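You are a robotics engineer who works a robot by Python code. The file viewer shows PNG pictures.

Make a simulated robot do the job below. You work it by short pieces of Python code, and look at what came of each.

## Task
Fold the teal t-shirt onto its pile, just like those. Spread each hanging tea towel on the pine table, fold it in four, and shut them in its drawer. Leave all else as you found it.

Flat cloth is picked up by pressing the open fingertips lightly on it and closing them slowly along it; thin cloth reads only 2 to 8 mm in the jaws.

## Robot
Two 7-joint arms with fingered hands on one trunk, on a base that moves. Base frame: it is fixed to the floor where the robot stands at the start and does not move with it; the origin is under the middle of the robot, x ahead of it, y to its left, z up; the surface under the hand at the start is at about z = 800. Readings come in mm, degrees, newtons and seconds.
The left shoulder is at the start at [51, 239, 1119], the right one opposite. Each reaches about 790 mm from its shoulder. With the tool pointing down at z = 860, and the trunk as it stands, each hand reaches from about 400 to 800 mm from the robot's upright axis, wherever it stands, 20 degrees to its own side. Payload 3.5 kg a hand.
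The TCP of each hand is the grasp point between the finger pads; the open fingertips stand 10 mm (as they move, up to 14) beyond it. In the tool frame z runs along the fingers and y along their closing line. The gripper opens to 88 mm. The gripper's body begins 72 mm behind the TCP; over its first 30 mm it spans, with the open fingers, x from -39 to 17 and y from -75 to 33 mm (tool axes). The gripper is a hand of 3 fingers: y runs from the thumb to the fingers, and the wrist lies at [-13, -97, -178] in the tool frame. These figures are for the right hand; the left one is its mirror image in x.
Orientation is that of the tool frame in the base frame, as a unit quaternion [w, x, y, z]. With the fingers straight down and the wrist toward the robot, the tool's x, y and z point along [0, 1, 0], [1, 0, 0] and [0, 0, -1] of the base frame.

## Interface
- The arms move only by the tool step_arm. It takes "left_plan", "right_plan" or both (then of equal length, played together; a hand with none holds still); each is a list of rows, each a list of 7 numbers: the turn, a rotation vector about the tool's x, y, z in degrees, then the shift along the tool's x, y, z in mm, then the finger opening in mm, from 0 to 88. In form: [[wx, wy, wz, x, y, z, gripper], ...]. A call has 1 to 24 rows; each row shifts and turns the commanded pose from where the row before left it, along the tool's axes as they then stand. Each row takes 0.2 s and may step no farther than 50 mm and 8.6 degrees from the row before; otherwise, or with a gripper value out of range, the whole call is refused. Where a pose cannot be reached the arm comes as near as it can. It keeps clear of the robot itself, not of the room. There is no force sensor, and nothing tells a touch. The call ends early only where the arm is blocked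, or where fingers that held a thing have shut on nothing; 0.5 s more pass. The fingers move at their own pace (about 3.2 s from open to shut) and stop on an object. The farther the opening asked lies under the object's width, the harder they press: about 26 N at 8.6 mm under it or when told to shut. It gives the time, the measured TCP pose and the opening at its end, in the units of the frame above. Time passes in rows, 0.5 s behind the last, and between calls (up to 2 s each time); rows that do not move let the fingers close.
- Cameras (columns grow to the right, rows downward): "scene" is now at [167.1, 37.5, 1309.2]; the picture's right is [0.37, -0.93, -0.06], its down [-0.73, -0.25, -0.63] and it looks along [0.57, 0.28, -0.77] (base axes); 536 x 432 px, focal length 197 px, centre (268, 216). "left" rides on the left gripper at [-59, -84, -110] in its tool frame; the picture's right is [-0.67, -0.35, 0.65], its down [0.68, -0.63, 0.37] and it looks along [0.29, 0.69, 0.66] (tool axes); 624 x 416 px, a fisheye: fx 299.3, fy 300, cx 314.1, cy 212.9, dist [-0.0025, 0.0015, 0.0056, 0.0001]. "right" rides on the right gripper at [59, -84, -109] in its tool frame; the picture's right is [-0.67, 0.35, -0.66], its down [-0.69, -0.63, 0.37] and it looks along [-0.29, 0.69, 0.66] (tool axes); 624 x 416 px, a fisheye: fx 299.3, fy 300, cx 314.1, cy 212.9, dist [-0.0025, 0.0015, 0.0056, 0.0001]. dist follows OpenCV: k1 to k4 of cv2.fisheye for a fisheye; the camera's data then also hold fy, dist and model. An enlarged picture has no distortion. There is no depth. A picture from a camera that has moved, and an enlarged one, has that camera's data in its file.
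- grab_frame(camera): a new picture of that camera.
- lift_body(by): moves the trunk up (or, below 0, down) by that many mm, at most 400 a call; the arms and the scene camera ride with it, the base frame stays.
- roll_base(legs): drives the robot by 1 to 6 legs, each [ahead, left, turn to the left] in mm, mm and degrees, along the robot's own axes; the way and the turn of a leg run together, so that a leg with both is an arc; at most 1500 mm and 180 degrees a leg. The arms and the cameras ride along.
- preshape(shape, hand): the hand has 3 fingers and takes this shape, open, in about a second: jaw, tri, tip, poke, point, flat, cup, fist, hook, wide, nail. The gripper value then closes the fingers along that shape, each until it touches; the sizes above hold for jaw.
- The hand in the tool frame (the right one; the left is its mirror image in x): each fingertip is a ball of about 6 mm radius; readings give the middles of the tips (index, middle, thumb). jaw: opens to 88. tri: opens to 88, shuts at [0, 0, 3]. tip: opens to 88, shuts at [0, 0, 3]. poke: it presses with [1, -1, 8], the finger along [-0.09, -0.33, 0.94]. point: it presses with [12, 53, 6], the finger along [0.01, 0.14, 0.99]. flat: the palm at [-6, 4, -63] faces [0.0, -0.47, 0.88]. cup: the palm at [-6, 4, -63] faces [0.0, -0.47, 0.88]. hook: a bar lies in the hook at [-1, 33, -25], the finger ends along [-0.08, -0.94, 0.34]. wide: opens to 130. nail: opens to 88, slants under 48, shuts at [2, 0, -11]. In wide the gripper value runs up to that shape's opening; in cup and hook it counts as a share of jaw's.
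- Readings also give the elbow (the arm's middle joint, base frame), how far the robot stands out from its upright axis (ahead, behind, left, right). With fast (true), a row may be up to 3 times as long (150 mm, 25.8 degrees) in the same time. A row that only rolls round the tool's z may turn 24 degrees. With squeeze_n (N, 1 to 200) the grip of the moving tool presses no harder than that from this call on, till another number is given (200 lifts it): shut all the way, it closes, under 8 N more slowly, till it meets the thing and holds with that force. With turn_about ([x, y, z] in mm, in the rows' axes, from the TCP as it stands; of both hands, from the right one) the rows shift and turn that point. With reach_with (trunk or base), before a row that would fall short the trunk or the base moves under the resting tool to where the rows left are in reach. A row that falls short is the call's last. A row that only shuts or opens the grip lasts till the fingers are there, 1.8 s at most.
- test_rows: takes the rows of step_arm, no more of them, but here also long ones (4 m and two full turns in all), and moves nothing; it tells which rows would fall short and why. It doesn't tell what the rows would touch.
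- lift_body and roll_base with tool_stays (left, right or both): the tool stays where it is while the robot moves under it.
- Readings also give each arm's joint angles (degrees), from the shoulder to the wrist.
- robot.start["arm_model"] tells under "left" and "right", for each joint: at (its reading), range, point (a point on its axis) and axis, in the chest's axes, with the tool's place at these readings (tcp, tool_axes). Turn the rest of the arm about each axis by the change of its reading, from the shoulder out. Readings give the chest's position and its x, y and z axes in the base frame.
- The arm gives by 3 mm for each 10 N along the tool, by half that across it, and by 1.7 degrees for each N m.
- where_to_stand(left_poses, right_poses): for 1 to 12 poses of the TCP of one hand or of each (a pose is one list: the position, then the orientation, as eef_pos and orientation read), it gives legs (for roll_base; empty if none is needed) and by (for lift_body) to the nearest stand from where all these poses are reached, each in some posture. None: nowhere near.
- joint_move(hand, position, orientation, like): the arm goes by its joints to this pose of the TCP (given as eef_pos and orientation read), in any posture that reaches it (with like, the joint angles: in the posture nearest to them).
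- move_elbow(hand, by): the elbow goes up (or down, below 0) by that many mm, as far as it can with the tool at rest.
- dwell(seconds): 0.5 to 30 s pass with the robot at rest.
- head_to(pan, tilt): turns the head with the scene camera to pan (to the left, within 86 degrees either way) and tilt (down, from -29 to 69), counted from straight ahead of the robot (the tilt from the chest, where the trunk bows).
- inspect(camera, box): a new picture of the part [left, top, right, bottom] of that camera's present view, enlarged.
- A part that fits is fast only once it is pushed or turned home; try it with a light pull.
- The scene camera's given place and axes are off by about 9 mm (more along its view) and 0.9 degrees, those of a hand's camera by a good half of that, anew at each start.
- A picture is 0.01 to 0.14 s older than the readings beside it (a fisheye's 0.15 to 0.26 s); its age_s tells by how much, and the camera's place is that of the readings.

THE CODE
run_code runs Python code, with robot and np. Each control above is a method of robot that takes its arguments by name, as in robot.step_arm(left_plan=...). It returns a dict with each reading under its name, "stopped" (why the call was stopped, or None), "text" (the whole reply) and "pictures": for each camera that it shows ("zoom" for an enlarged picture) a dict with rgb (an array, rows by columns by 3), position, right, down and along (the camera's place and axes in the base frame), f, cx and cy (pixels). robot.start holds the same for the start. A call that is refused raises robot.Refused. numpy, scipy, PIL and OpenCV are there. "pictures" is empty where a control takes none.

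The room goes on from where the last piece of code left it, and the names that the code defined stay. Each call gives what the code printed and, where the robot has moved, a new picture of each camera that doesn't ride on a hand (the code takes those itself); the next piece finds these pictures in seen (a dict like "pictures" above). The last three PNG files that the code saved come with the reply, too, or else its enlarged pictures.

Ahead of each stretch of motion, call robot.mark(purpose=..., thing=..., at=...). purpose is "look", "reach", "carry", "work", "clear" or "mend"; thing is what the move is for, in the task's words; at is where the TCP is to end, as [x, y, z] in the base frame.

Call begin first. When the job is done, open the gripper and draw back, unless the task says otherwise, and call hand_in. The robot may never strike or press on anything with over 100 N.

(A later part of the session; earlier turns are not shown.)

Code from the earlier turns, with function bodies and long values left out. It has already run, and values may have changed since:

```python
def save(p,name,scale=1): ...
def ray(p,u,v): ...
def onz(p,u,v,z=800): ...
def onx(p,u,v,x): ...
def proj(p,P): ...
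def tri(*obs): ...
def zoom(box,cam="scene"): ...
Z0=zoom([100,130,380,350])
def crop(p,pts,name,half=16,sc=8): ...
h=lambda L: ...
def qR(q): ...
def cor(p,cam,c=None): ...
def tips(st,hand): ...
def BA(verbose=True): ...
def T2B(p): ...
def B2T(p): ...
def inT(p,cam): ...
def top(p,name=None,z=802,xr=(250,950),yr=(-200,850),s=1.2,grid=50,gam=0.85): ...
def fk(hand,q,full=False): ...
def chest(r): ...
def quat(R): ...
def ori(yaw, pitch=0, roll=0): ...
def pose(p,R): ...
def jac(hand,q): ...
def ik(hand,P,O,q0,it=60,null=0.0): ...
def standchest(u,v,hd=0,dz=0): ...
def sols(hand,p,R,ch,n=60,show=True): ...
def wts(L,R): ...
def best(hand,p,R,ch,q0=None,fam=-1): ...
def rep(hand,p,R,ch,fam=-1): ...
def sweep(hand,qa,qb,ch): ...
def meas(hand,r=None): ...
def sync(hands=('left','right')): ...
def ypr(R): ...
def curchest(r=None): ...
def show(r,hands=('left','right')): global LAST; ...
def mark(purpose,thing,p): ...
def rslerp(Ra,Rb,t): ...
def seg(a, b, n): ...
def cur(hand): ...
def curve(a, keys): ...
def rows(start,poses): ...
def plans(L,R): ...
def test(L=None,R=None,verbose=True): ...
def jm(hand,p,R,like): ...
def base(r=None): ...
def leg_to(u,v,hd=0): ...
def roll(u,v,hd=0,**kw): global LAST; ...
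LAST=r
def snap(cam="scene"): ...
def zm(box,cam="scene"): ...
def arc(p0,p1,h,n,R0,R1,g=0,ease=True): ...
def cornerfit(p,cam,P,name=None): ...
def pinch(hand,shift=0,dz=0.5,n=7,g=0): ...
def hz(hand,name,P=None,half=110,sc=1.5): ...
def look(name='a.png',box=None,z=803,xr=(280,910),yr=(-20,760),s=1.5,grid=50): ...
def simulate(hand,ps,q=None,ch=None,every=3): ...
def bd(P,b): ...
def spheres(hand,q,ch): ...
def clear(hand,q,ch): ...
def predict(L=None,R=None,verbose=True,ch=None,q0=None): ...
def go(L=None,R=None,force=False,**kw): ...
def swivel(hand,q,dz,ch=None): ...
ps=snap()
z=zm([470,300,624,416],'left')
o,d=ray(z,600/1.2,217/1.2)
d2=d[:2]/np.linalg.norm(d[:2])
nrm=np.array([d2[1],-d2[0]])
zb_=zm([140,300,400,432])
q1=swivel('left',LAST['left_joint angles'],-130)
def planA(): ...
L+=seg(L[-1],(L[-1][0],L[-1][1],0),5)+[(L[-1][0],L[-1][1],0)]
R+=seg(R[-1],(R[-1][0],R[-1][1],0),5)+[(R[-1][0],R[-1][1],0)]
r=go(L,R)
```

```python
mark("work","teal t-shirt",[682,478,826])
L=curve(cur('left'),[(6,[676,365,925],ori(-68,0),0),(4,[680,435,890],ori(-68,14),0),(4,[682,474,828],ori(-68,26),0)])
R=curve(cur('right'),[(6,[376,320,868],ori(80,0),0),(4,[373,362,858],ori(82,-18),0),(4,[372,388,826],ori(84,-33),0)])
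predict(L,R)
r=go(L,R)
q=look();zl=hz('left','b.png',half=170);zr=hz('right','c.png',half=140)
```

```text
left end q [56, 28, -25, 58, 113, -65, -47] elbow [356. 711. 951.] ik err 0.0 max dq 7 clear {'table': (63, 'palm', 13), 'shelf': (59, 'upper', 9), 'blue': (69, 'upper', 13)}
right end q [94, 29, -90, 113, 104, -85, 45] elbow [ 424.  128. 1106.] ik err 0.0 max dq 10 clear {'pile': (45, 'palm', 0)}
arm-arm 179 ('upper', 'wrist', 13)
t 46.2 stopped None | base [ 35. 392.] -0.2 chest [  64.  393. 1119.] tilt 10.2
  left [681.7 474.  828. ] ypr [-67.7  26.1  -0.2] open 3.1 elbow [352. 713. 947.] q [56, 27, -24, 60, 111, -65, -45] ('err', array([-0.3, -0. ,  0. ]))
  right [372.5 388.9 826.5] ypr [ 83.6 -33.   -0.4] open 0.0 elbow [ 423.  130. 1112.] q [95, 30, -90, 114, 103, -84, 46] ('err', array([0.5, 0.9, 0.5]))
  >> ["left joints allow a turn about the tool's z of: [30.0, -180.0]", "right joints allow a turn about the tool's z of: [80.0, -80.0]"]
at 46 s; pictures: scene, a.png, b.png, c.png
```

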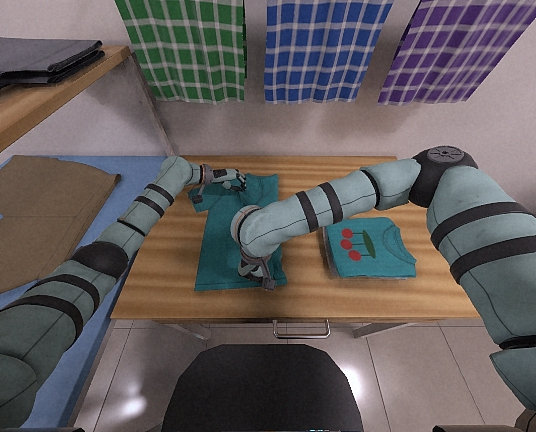

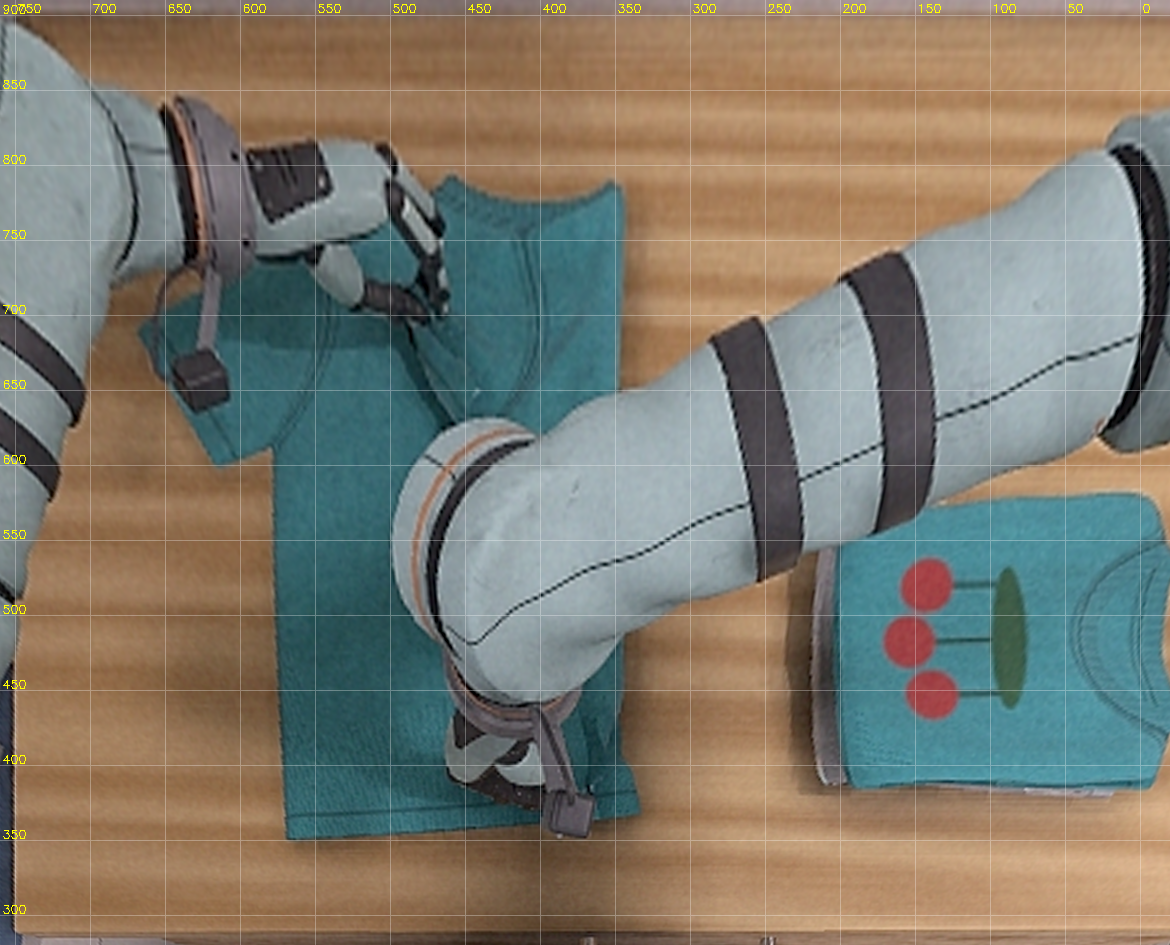

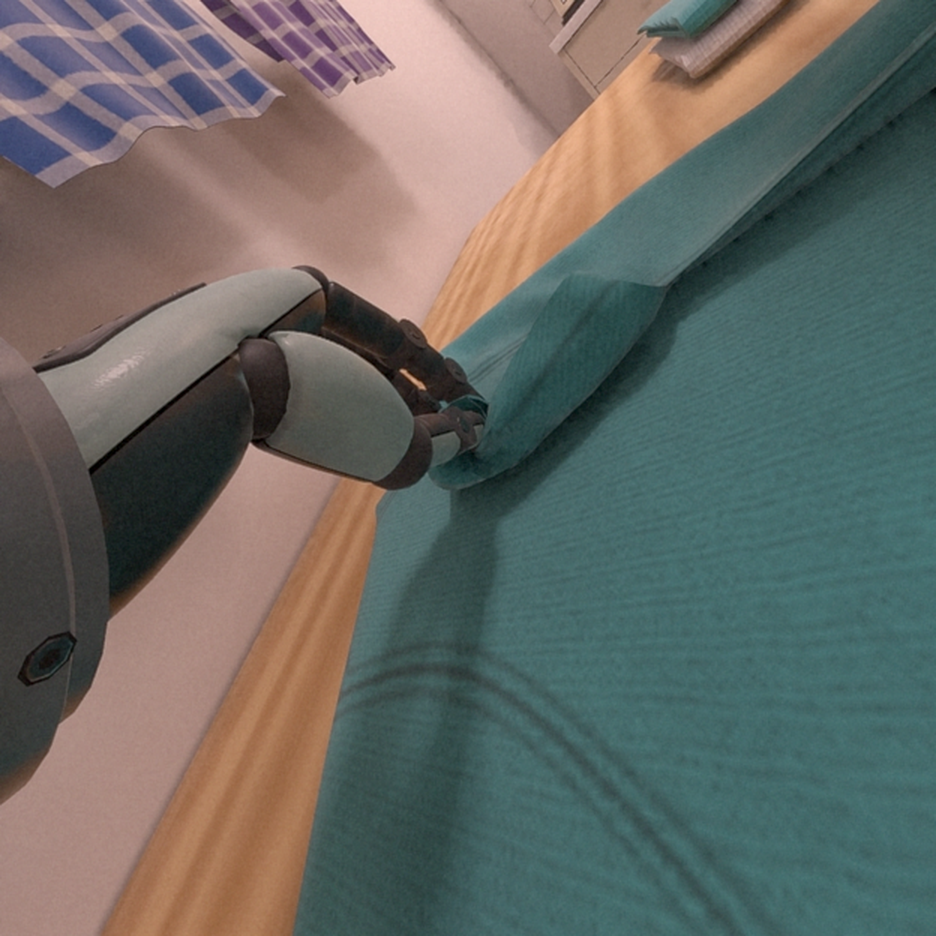

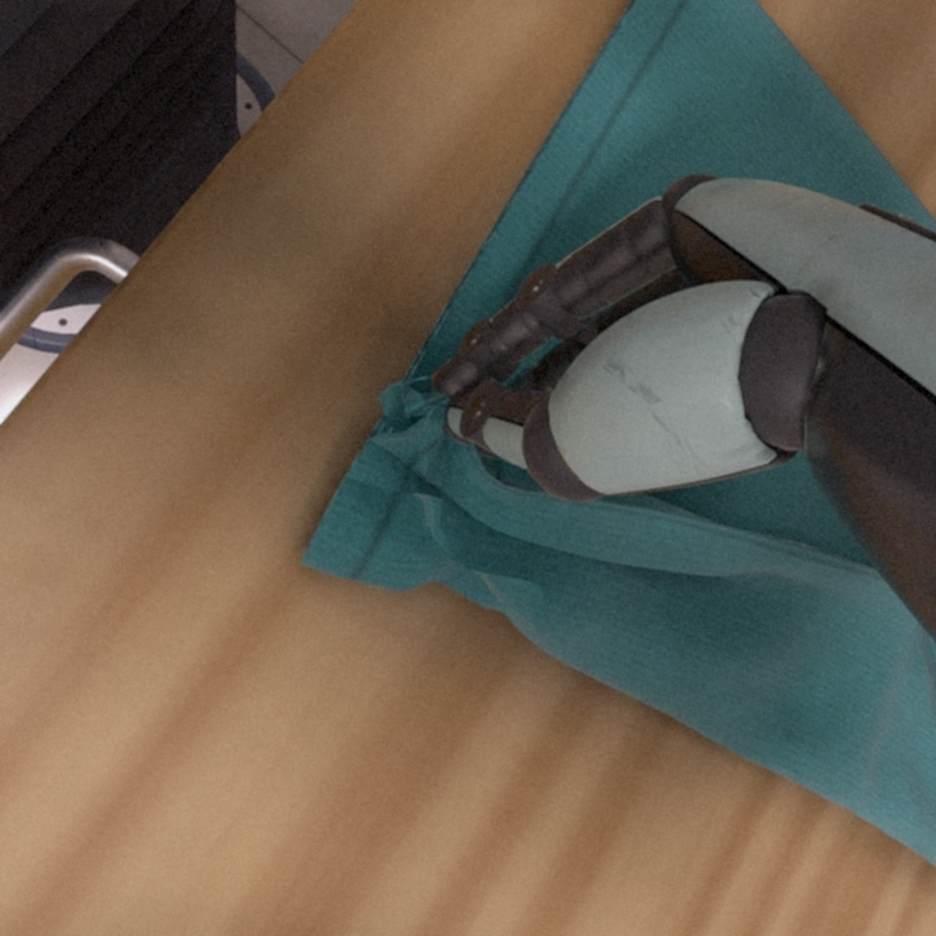

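```python
mark("mend","teal t-shirt",[682,434,826])
L=curve(cur('left'),[(4,[680,405,895],ori(-68,12),0),(4,[680,318,912],ori(-68,0),0),(4,[681,385,888],ori(-68,14),0),(4,[682,432,828],ori(-68,28),0)])
R=curve(cur('right'),[(4,[372,358,848],ori(84,-22),0),(4,[372,318,856],ori(84,-8),0),(4,[372,352,848],ori(84,-22),0),(4,[372,374,825],ori(84,-33),0)])
r=go(L,R)
q=look();zl=hz('left','b.png',half=170);zr=hz('right','c.png',half=140)
```

```text
t 50.0 stopped None | base [ 35. 392.] -0.2 chest [  64.  393. 1119.] tilt 10.2
  left [681.8 431.8 828.4] ypr [-67.8  28.2   0.1] open 2.9 elbow [357. 693. 945.] q [57, 24, -26, 59, 109, -60, -46] ('err', array([-0.2, -0.2,  0.4]))
  right [372.6 374.7 825.3] ypr [ 83.8 -33.2  -0.1] open 0.0 elbow [ 421.  116. 1110.] q [93, 32, -90, 116, 103, -85, 45] ('err', array([0.6, 0.7, 0.3]))
  >> ["left joints allow a turn about the tool's z of: [30.0, -180.0]", "right joints allow a turn about the tool's z of: [80.0, -80.0]"]
at 50 s; pictures: scene, a.png, b.png, c.png
```

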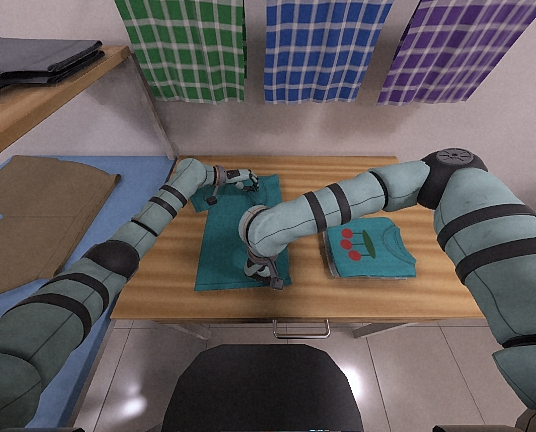

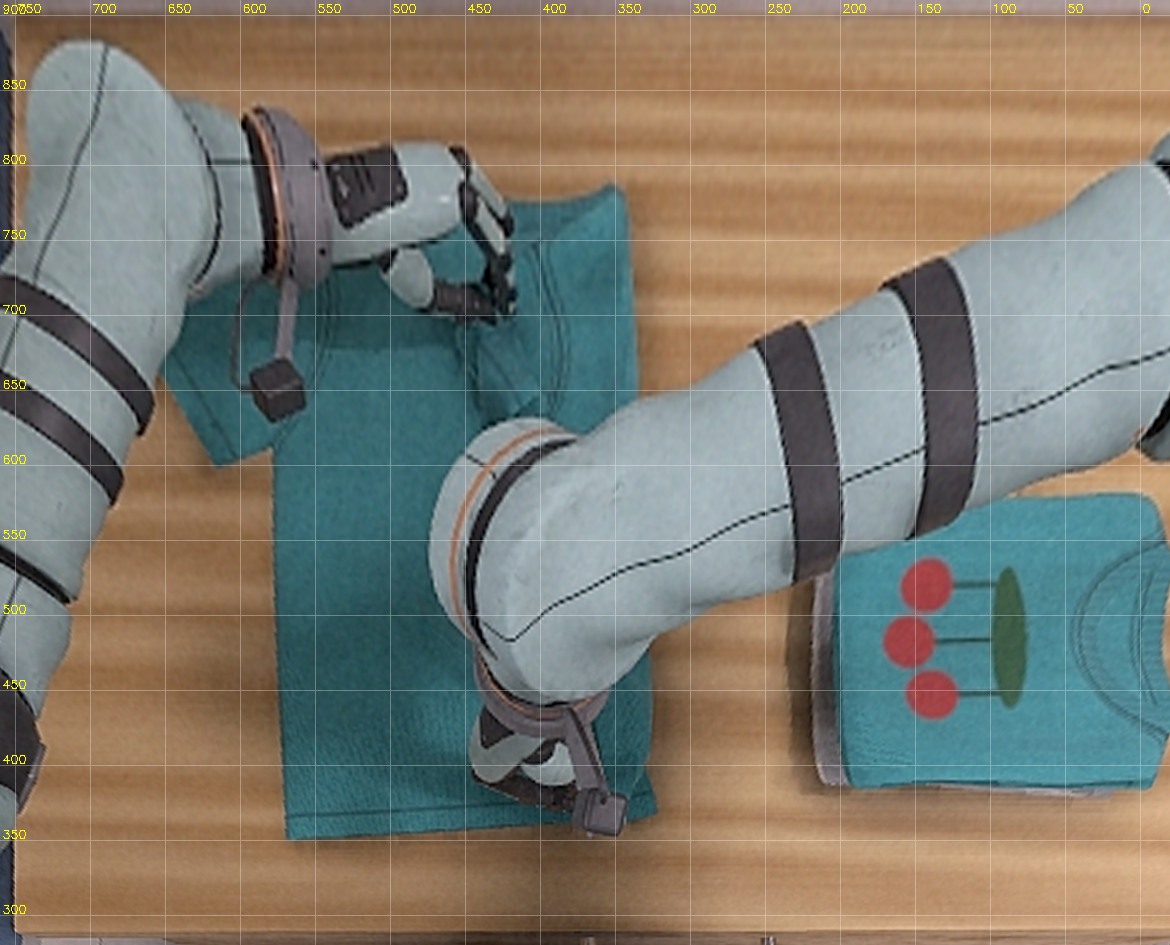

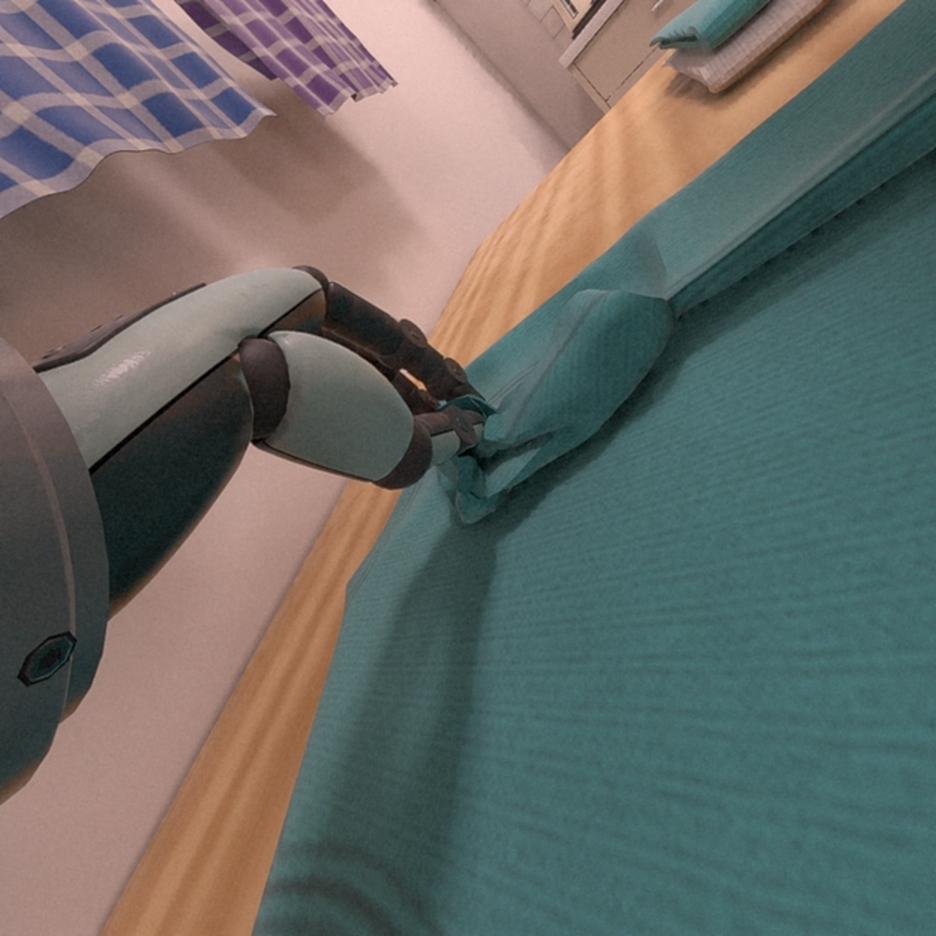

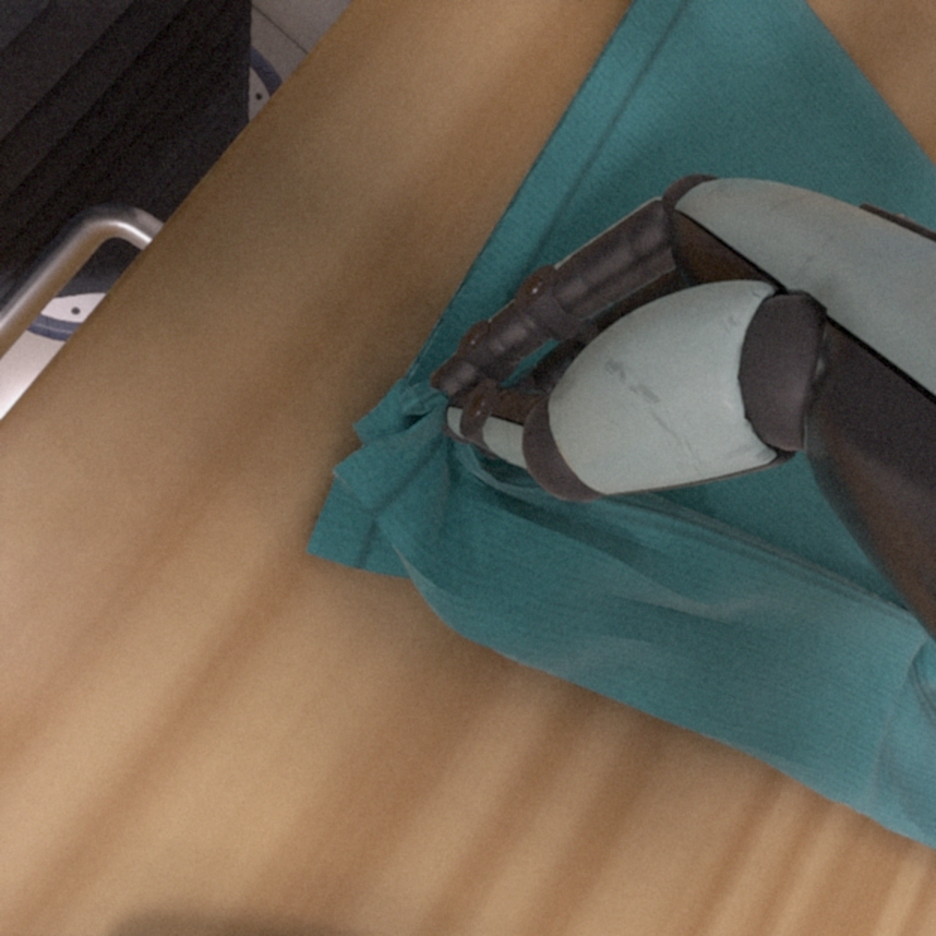

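```python
mark("reach","teal t-shirt",[690,642,835])
L=curve(cur('left'),[(3,[682,440,828],ori(-68,20),18),(4,[682,492,827],ori(-68,8),26),(4,[684,570,860],ori(-66,4),28),(4,[690,640,840],ori(-65,0),28)])
R=curve(cur('right'),[(3,[372,386,823],ori(84,-26),18),(4,[372,432,820],ori(86,-12),26),(4,[370,495,850],ori(88,-5),28),(4,[368,540,840],ori(90,0),28)])
predict(L,R)
r=go(L,R);sync();print(r['left_fingertips'],r['right_fingertips'])
q=look();zl=hz('left','b.png',P=[680,520,810],half=200);zr=hz('right','c.png',P=[400,500,805],half=200)
```

```text
left end q [66, 41, -33, 48, 113, -85, -35] elbow [ 374.  759. 1021.] ik err 0.0 max dq 4 clear {'table': (64, 'palm', 0), 'shelf': (28, 'upper', 13)}
right end q [81, 20, -77, 106, 79, -63, 31] elbow [ 410.  158. 1029.] ik err 0.0 max dq 3 clear {}
arm-arm 156 ('upper', 'wrist', 14)
t 53.5 stopped None | base [ 35. 392.] -0.2 chest [  65.  394. 1120.] tilt 10.2
  left [689.  640.7 840.2] ypr [-65.    0.3  -0.2] open 26.9 elbow [ 370.  764. 1018.] q [65, 42, -32, 51, 113, -86, -33] ('err', array([-1. ,  0.7,  0.2]))
  right [368.6 541.7 839.7] ypr [89.9 -0.5  0. ] open 28.8 elbow [ 409.  160. 1031.] q [81, 20, -77, 106, 80, -63, 32] ('err', array([ 0.6,  1.7, -0.3]))
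  >> ["left joints allow a turn about the tool's z of: [10.0, -160.0]", "right joints allow a turn about the tool's z of: [90.0, -110.0]"]
[[-4.6, 20.0, 3.6], [9.3, 19.6, 3.2], [0.0, -20.8, 2.3]] [[5.2, 20.0, 2.5], [-9.2, 19.9, 2.4], [0.0, -20.2, 1.7]]
at 53 s; pictures: scene, a.png, b.png, c.png
```

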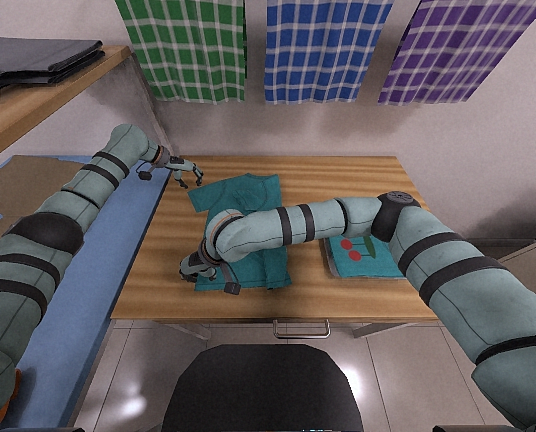

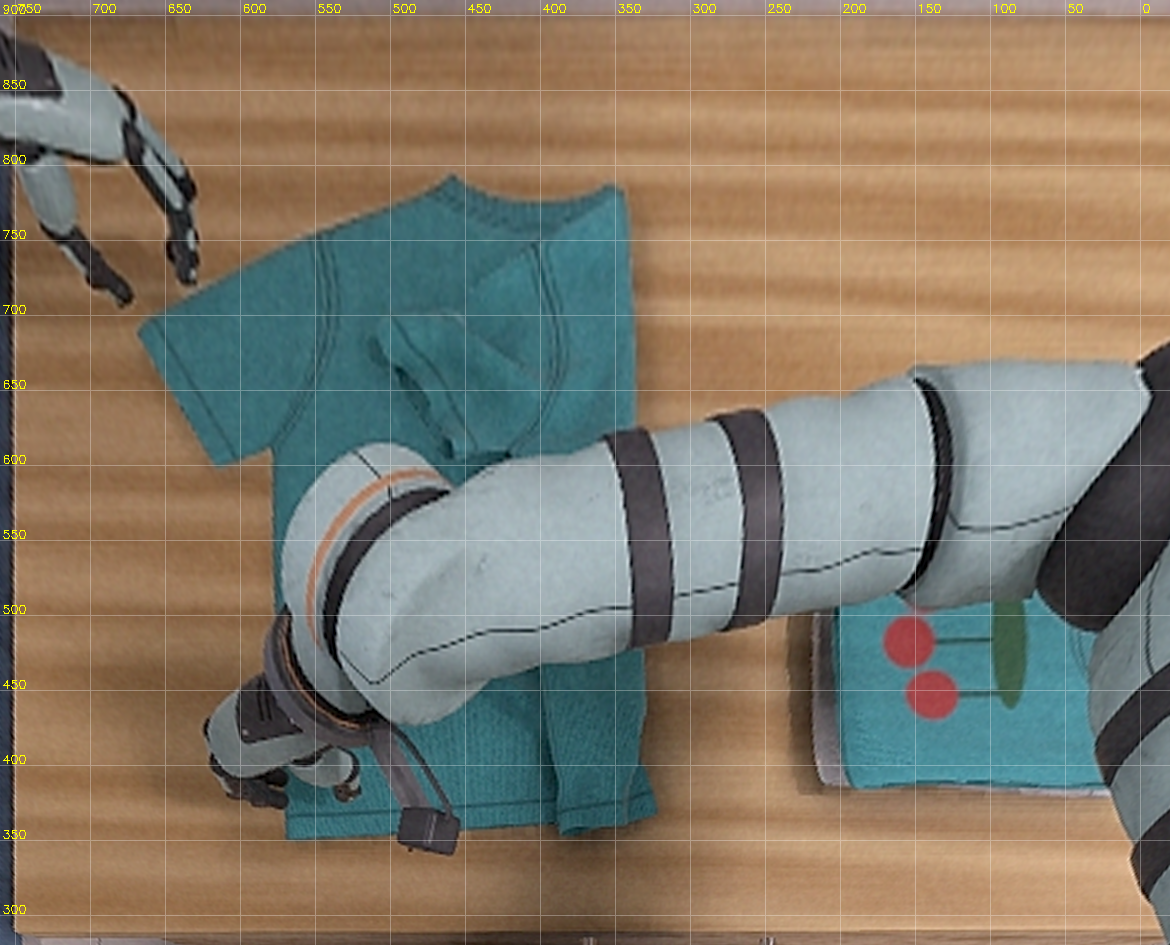

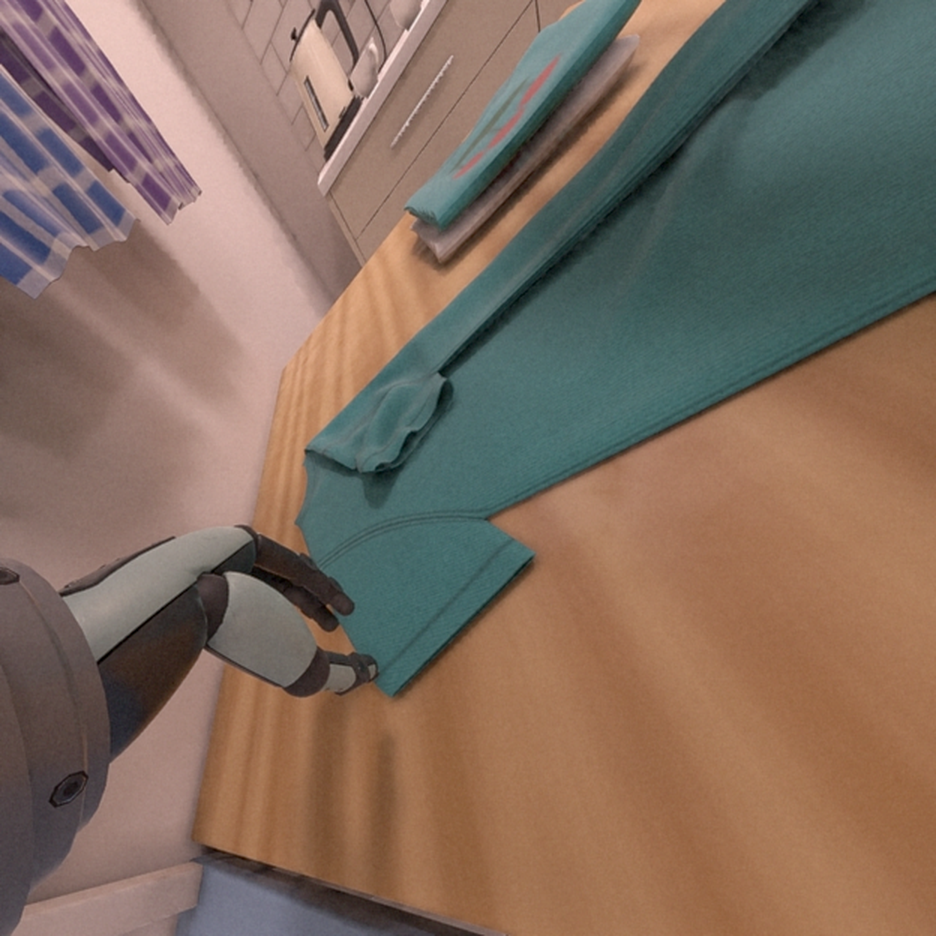

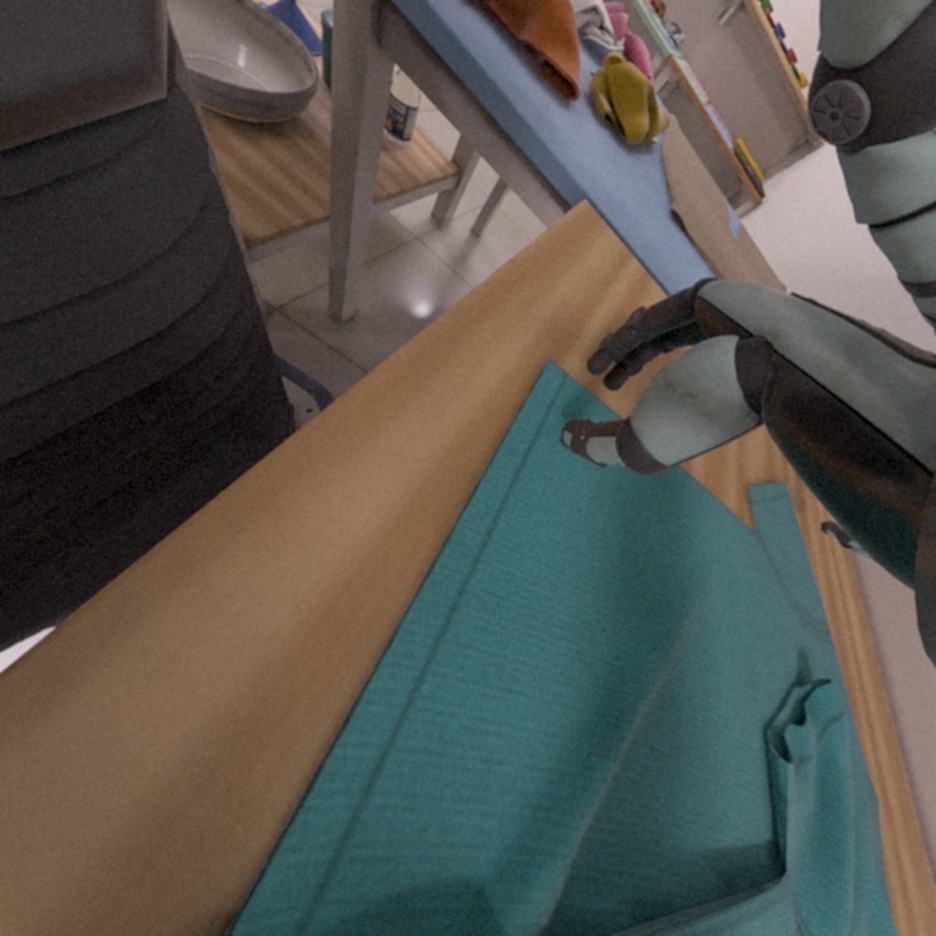

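```python
L=seg(cur('left'),([690,643,809],ori(-68,1),28),4);R=seg(cur('right'),([366,545,808.5],ori(90,1),28),4)
go(L,R)
r=go(pinch('left',13,dz=0,n=6),pinch('right',-13,dz=0,n=6));print(r['left_fingertips'],r['right_fingertips'])
hz('left','a.png',half=90);hz('right','b.png',half=90)
```

```text
t 54.7 stopped None | base [ 35. 392.] -0.2 chest [  63.  393. 1120.] tilt 10.1
  left [689.8 642.9 811.7] ypr [-67.6   0.9   0.5] open 27.4 elbow [ 374.  750. 1010.] q [65, 38, -31, 43, 112, -85, -42] ('err', array([-0.2, -0.1,  2.7]))
  right [364.8 544.1 810.9] ypr [89.9  0.9 -0. ] open 29.3 elbow [ 399.  158. 1007.] q [77, 18, -79, 104, 74, -60, 30] ('err', array([-1.2, -0.9,  2.4]))
  >> ["left joints allow a turn about the tool's z of: [10.0, -160.0]", "right joints allow a turn about the tool's z of: [90.0, -110.0]"]
t 56.6 stopped None | base [ 35. 392.] -0.2 chest [  64.  393. 1120.] tilt 10.2
  left [695.2 631.  810.8] ypr [-67.6   0.9   0.3] open 4.8 elbow [ 379.  740. 1012.] q [66, 37, -31, 42, 112, -85, -42] ('err', array([0.3, 0. , 1.8]))
  right [366.3 532.1 810. ] ypr [89.9  1.3 -0.2] open 7.0 elbow [ 399.  145. 1007.] q [76, 21, -78, 106, 74, -60, 29] ('err', array([0.3, 0.1, 1.5]))
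  >> ["left joints allow a turn about the tool's z of: [10.0, -160.0]", "right joints allow a turn about the tool's z of: [100.0, -120.0]"]
[[-5.3, 7.8, 3.0], [8.1, 5.0, 1.0], [-1.6, -3.4, -0.2]] [[6.5, 8.7, 3.1], [-9.3, 8.0, 2.5], [2.3, -3.6, 0.3]]
at 57 s; pictures: scene, a.png, b.png
```

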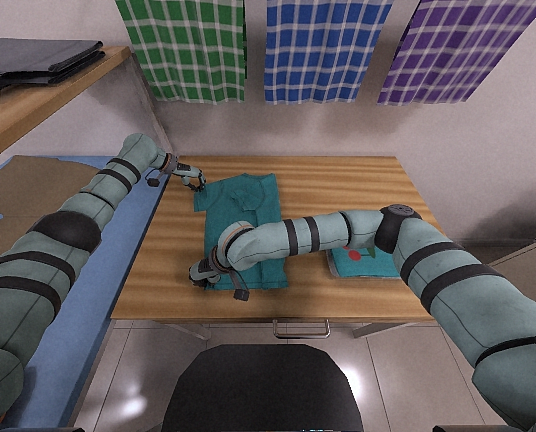

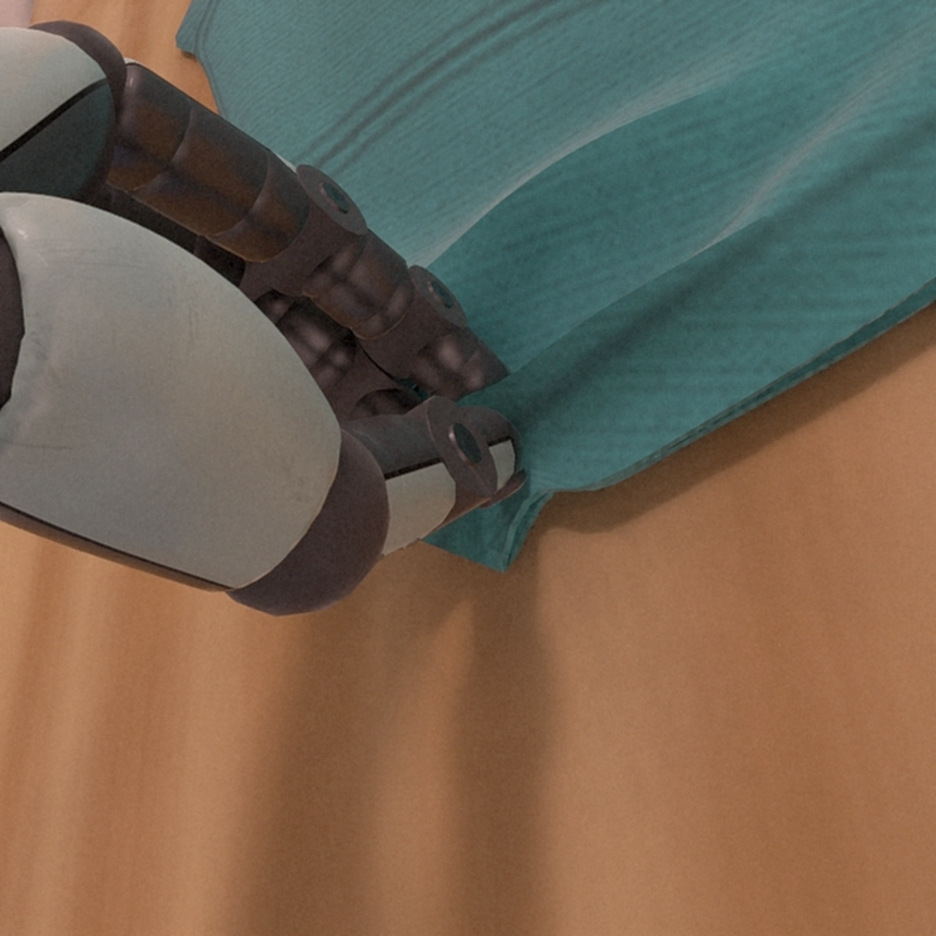

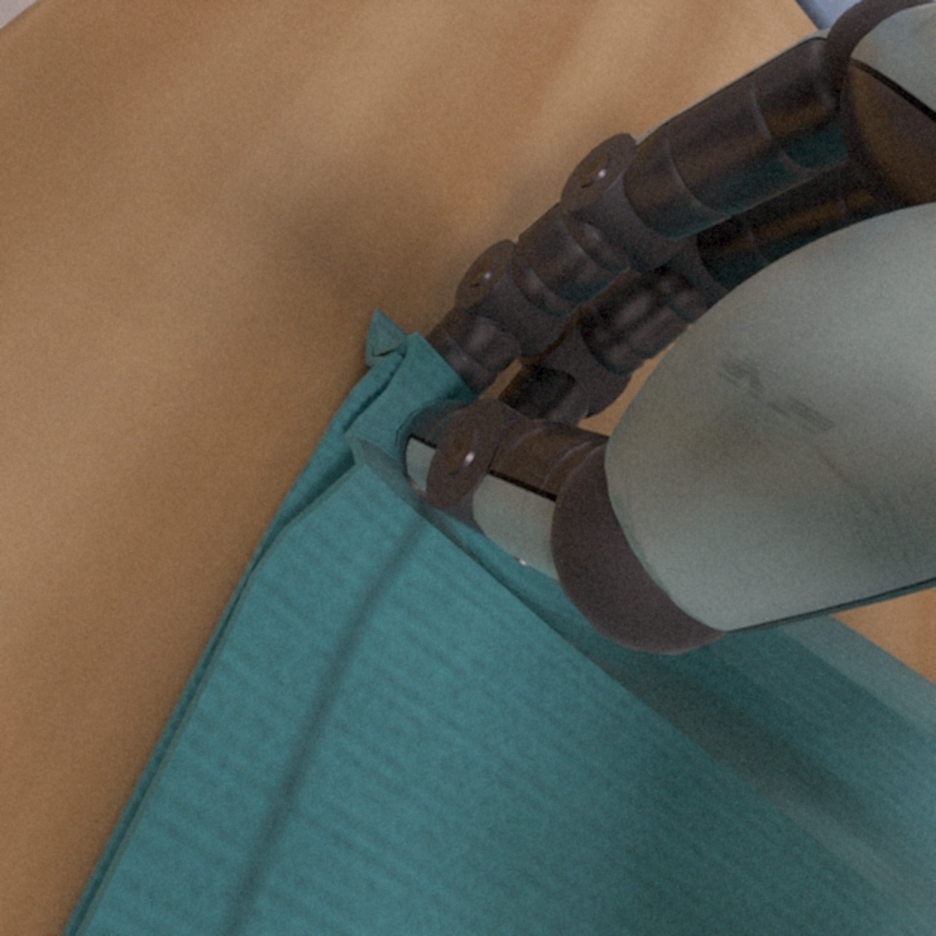

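```python
mark("work","teal t-shirt",[692,435,840])
L=curve(cur('left'),[(4,[694,595,868],ori(-66,0),0),(4,[693,520,895],ori(-62,-5,3),0),(3,[692,465,875],ori(-58,-10,6),0),(3,[692,440,842],ori(-55,-14,10),0)])
R=curve(cur('right'),[(4,[366,526,826],ori(90,6),0),(4,[366,510,835],ori(90,16),0),(3,[366,496,832],ori(90,24),0),(3,[366,488,824],ori(90,30),0)])
predict(L,R)
r=go(L,R)
q=look();zl=hz('left','b.png',half=170);zr=hz('right','c.png',half=140)
```

```text
left end q [80, 21, -52, 51, 85, -80, 4] elbow [ 413.  636. 1040.] ik err 0.0 max dq 5 clear {'shelf': (30, 'upper', 4)}
right end q [57, 38, -74, 116, 67, -24, -1] elbow [343.  32. 958.] ik err 0.0 max dq 4 clear {'table': (53, 'palm', 13), 'pile': (52, 'fore', 13)}
arm-arm 162 ('upper', 'wrist', 0)
t 60.6 stopped None | base [ 35. 392.] -0.2 chest [  64.  392. 1120.] tilt 10.2
  left [692.8 439.4 840.9] ypr [-54.9 -14.1  10.2] open 0.0 elbow [ 412.  640. 1043.] q [80, 22, -54, 52, 85, -79, 5] ('err', array([ 0.8, -0.6, -1.1]))
  right [365.4 486.5 824. ] ypr [89.9 30.1  0.2] open 5.8 elbow [340.  30. 959.] q [57, 38, -74, 117, 66, -24, 0] ('err', array([-0.6, -1.5,  0. ]))
  >> ["left joints allow a turn about the tool's z of: [20.0, -100.0]", "right joints allow a turn about the tool's z of: [80.0, 0.0]"]
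at 61 s; pictures: scene, a.png, b.png, c.png
```

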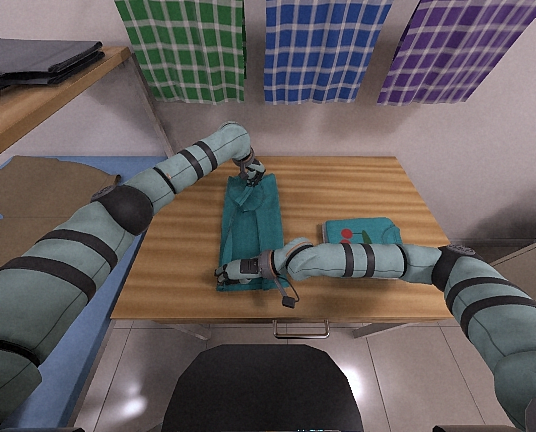

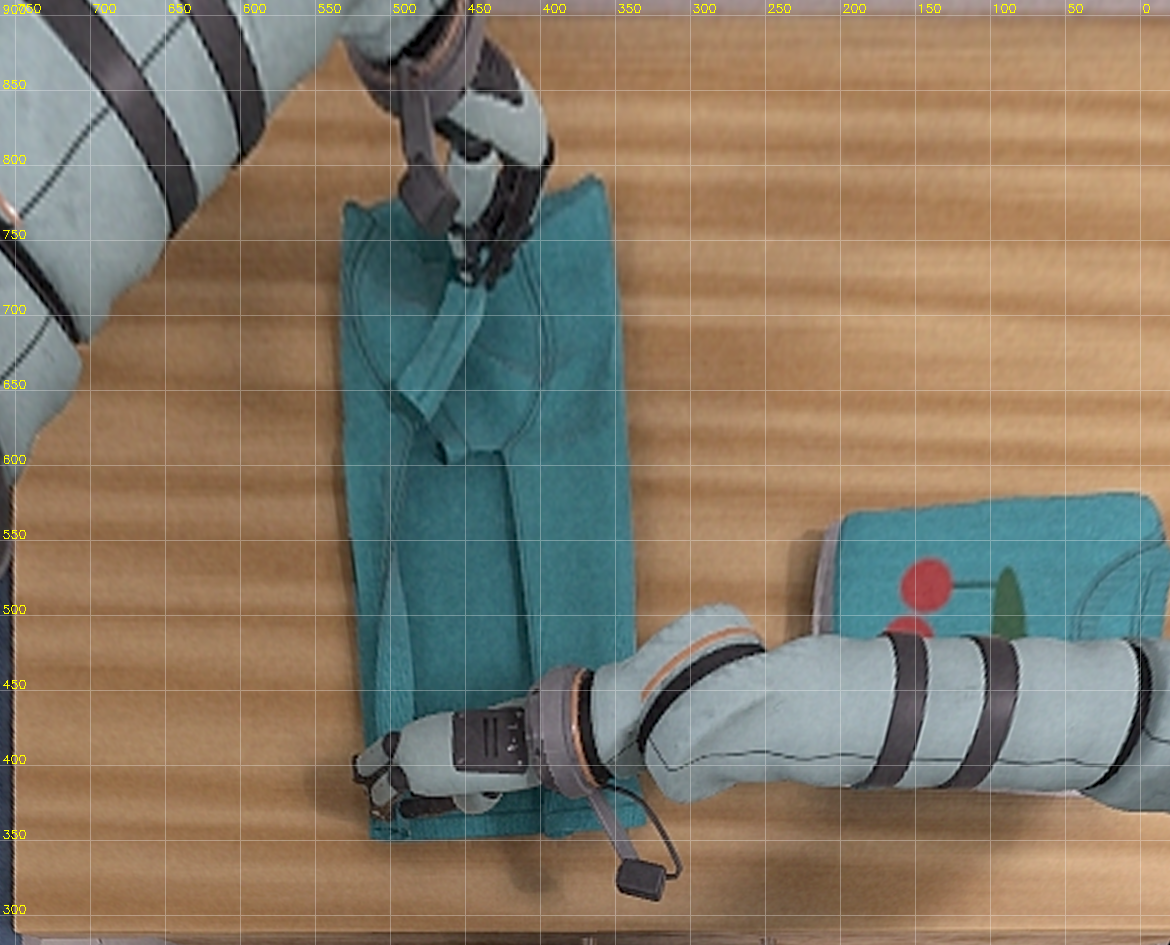

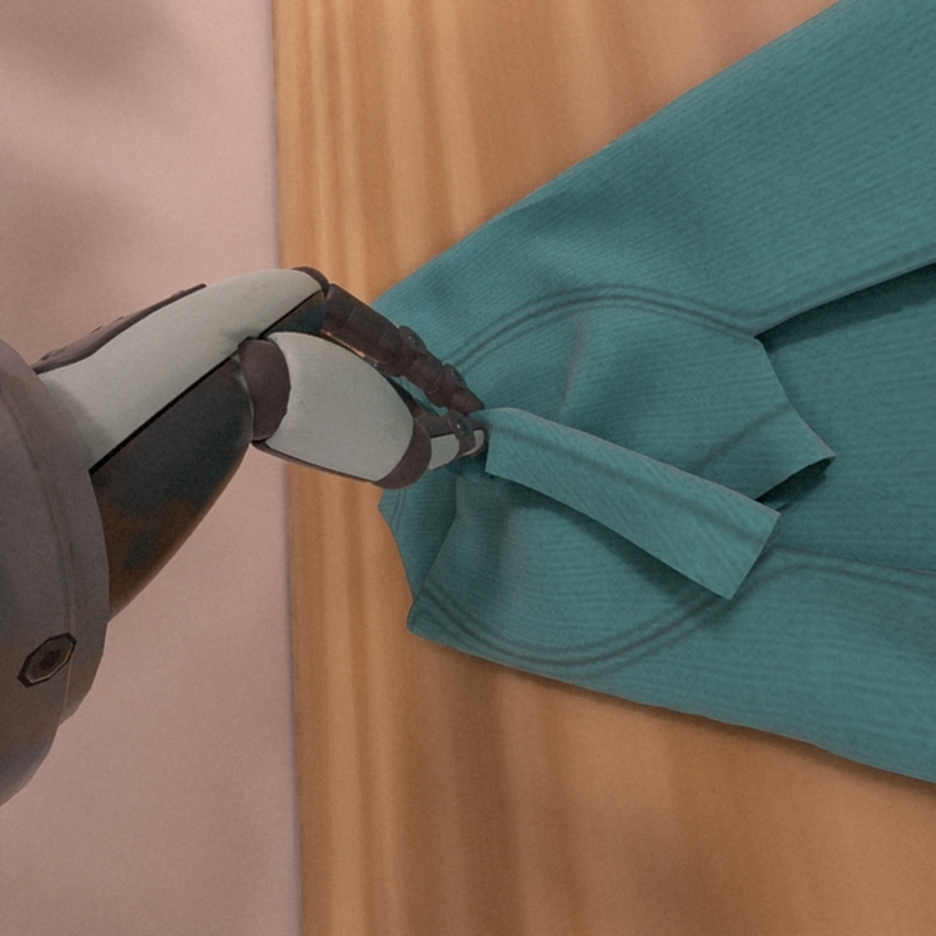

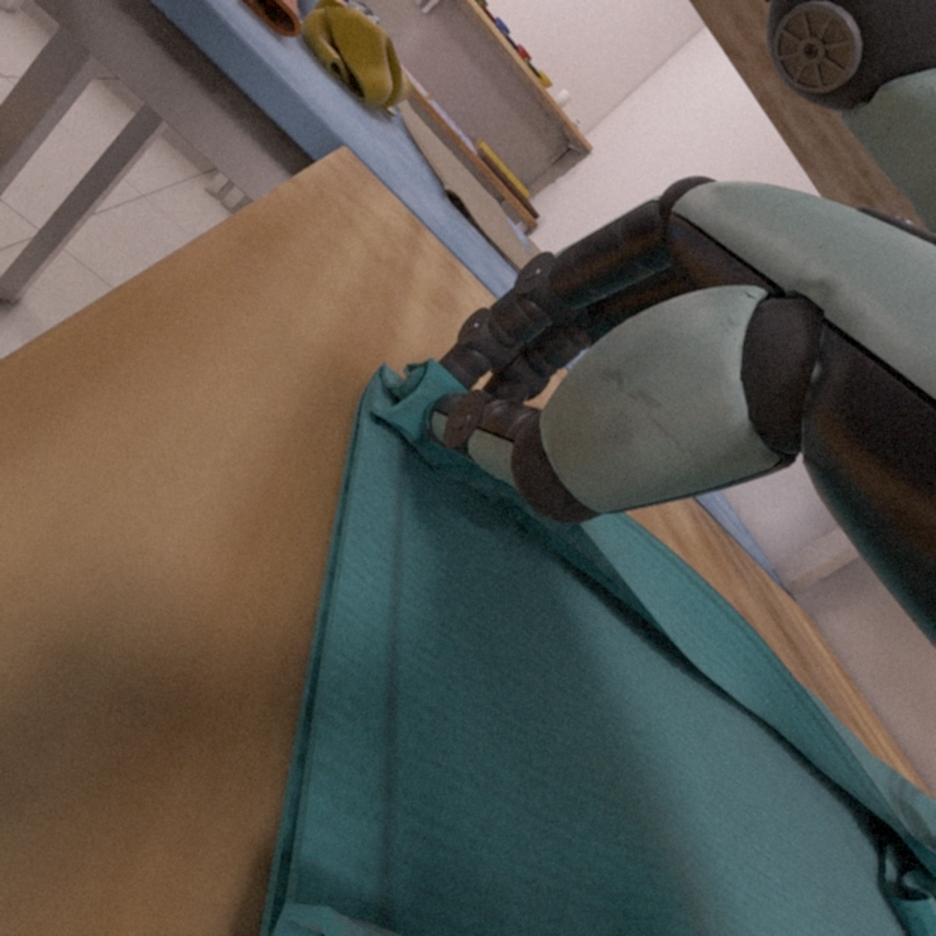

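```python
L=curve(cur('left'),[(3,[691,418,834],ori(-52,-14,10),0),(3,[690,410,832],ori(-50,-10,8),18),(4,[684,358,830],ori(-45,-3,4),26),(3,[680,350,875],ori(-40,0,0),32)])
R=curve(cur('right'),[(3,[366,468,822],ori(90,30),0),(3,[366,460,821],ori(90,20),18),(4,[366,418,821],ori(88,8),26),(3,[385,340,870],ori(80,5),32)])
predict(L,R)
mark("clear","teal t-shirt",[680,350,875])
r=go(L,R);sync()
q=look();zl=hz('left','b.png',P=[640,440,810],half=200);zr=hz('right','c.png',P=[420,450,805],half=170)
```

```text
left end q [80, 19, -52, 60, 76, -70, 31] elbow [ 412.  626. 1036.] ik err 0.0 max dq 4 clear {}
right end q [69, 63, -72, 135, 80, -50, 23] elbow [ 335.  -54. 1073.] ik err 0.0 max dq 8 clear {'table': (51, 'palm', 2), 'pile': (50, 'fore', 1)}
arm-arm 136 ('cam', 'wrist', 9)
t 64.0 stopped None | base [ 35. 392.] -0.2 chest [  65.  392. 1119.] tilt 10.2
  left [681.4 348.6 873.3] ypr [-40.   -0.1   0.3] open 30.5 elbow [ 412.  627. 1039.] q [80, 20, -54, 61, 76, -70, 32] ('err', array([ 1.4, -1.4, -1.7]))
  right [384.8 338.2 869.1] ypr [80.4  5.3 -0.3] open 31.0 elbow [ 330.  -57. 1074.] q [69, 64, -71, 136, 80, -50, 23] ('err', array([-0.2, -1.8, -0.9]))
  >> ["left joints allow a turn about the tool's z of: [40.0, -80.0]", "right joints allow a turn about the tool's z of: [30.0, -260.0]"]
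at 64 s; pictures: scene, a.png, b.png, c.png
```

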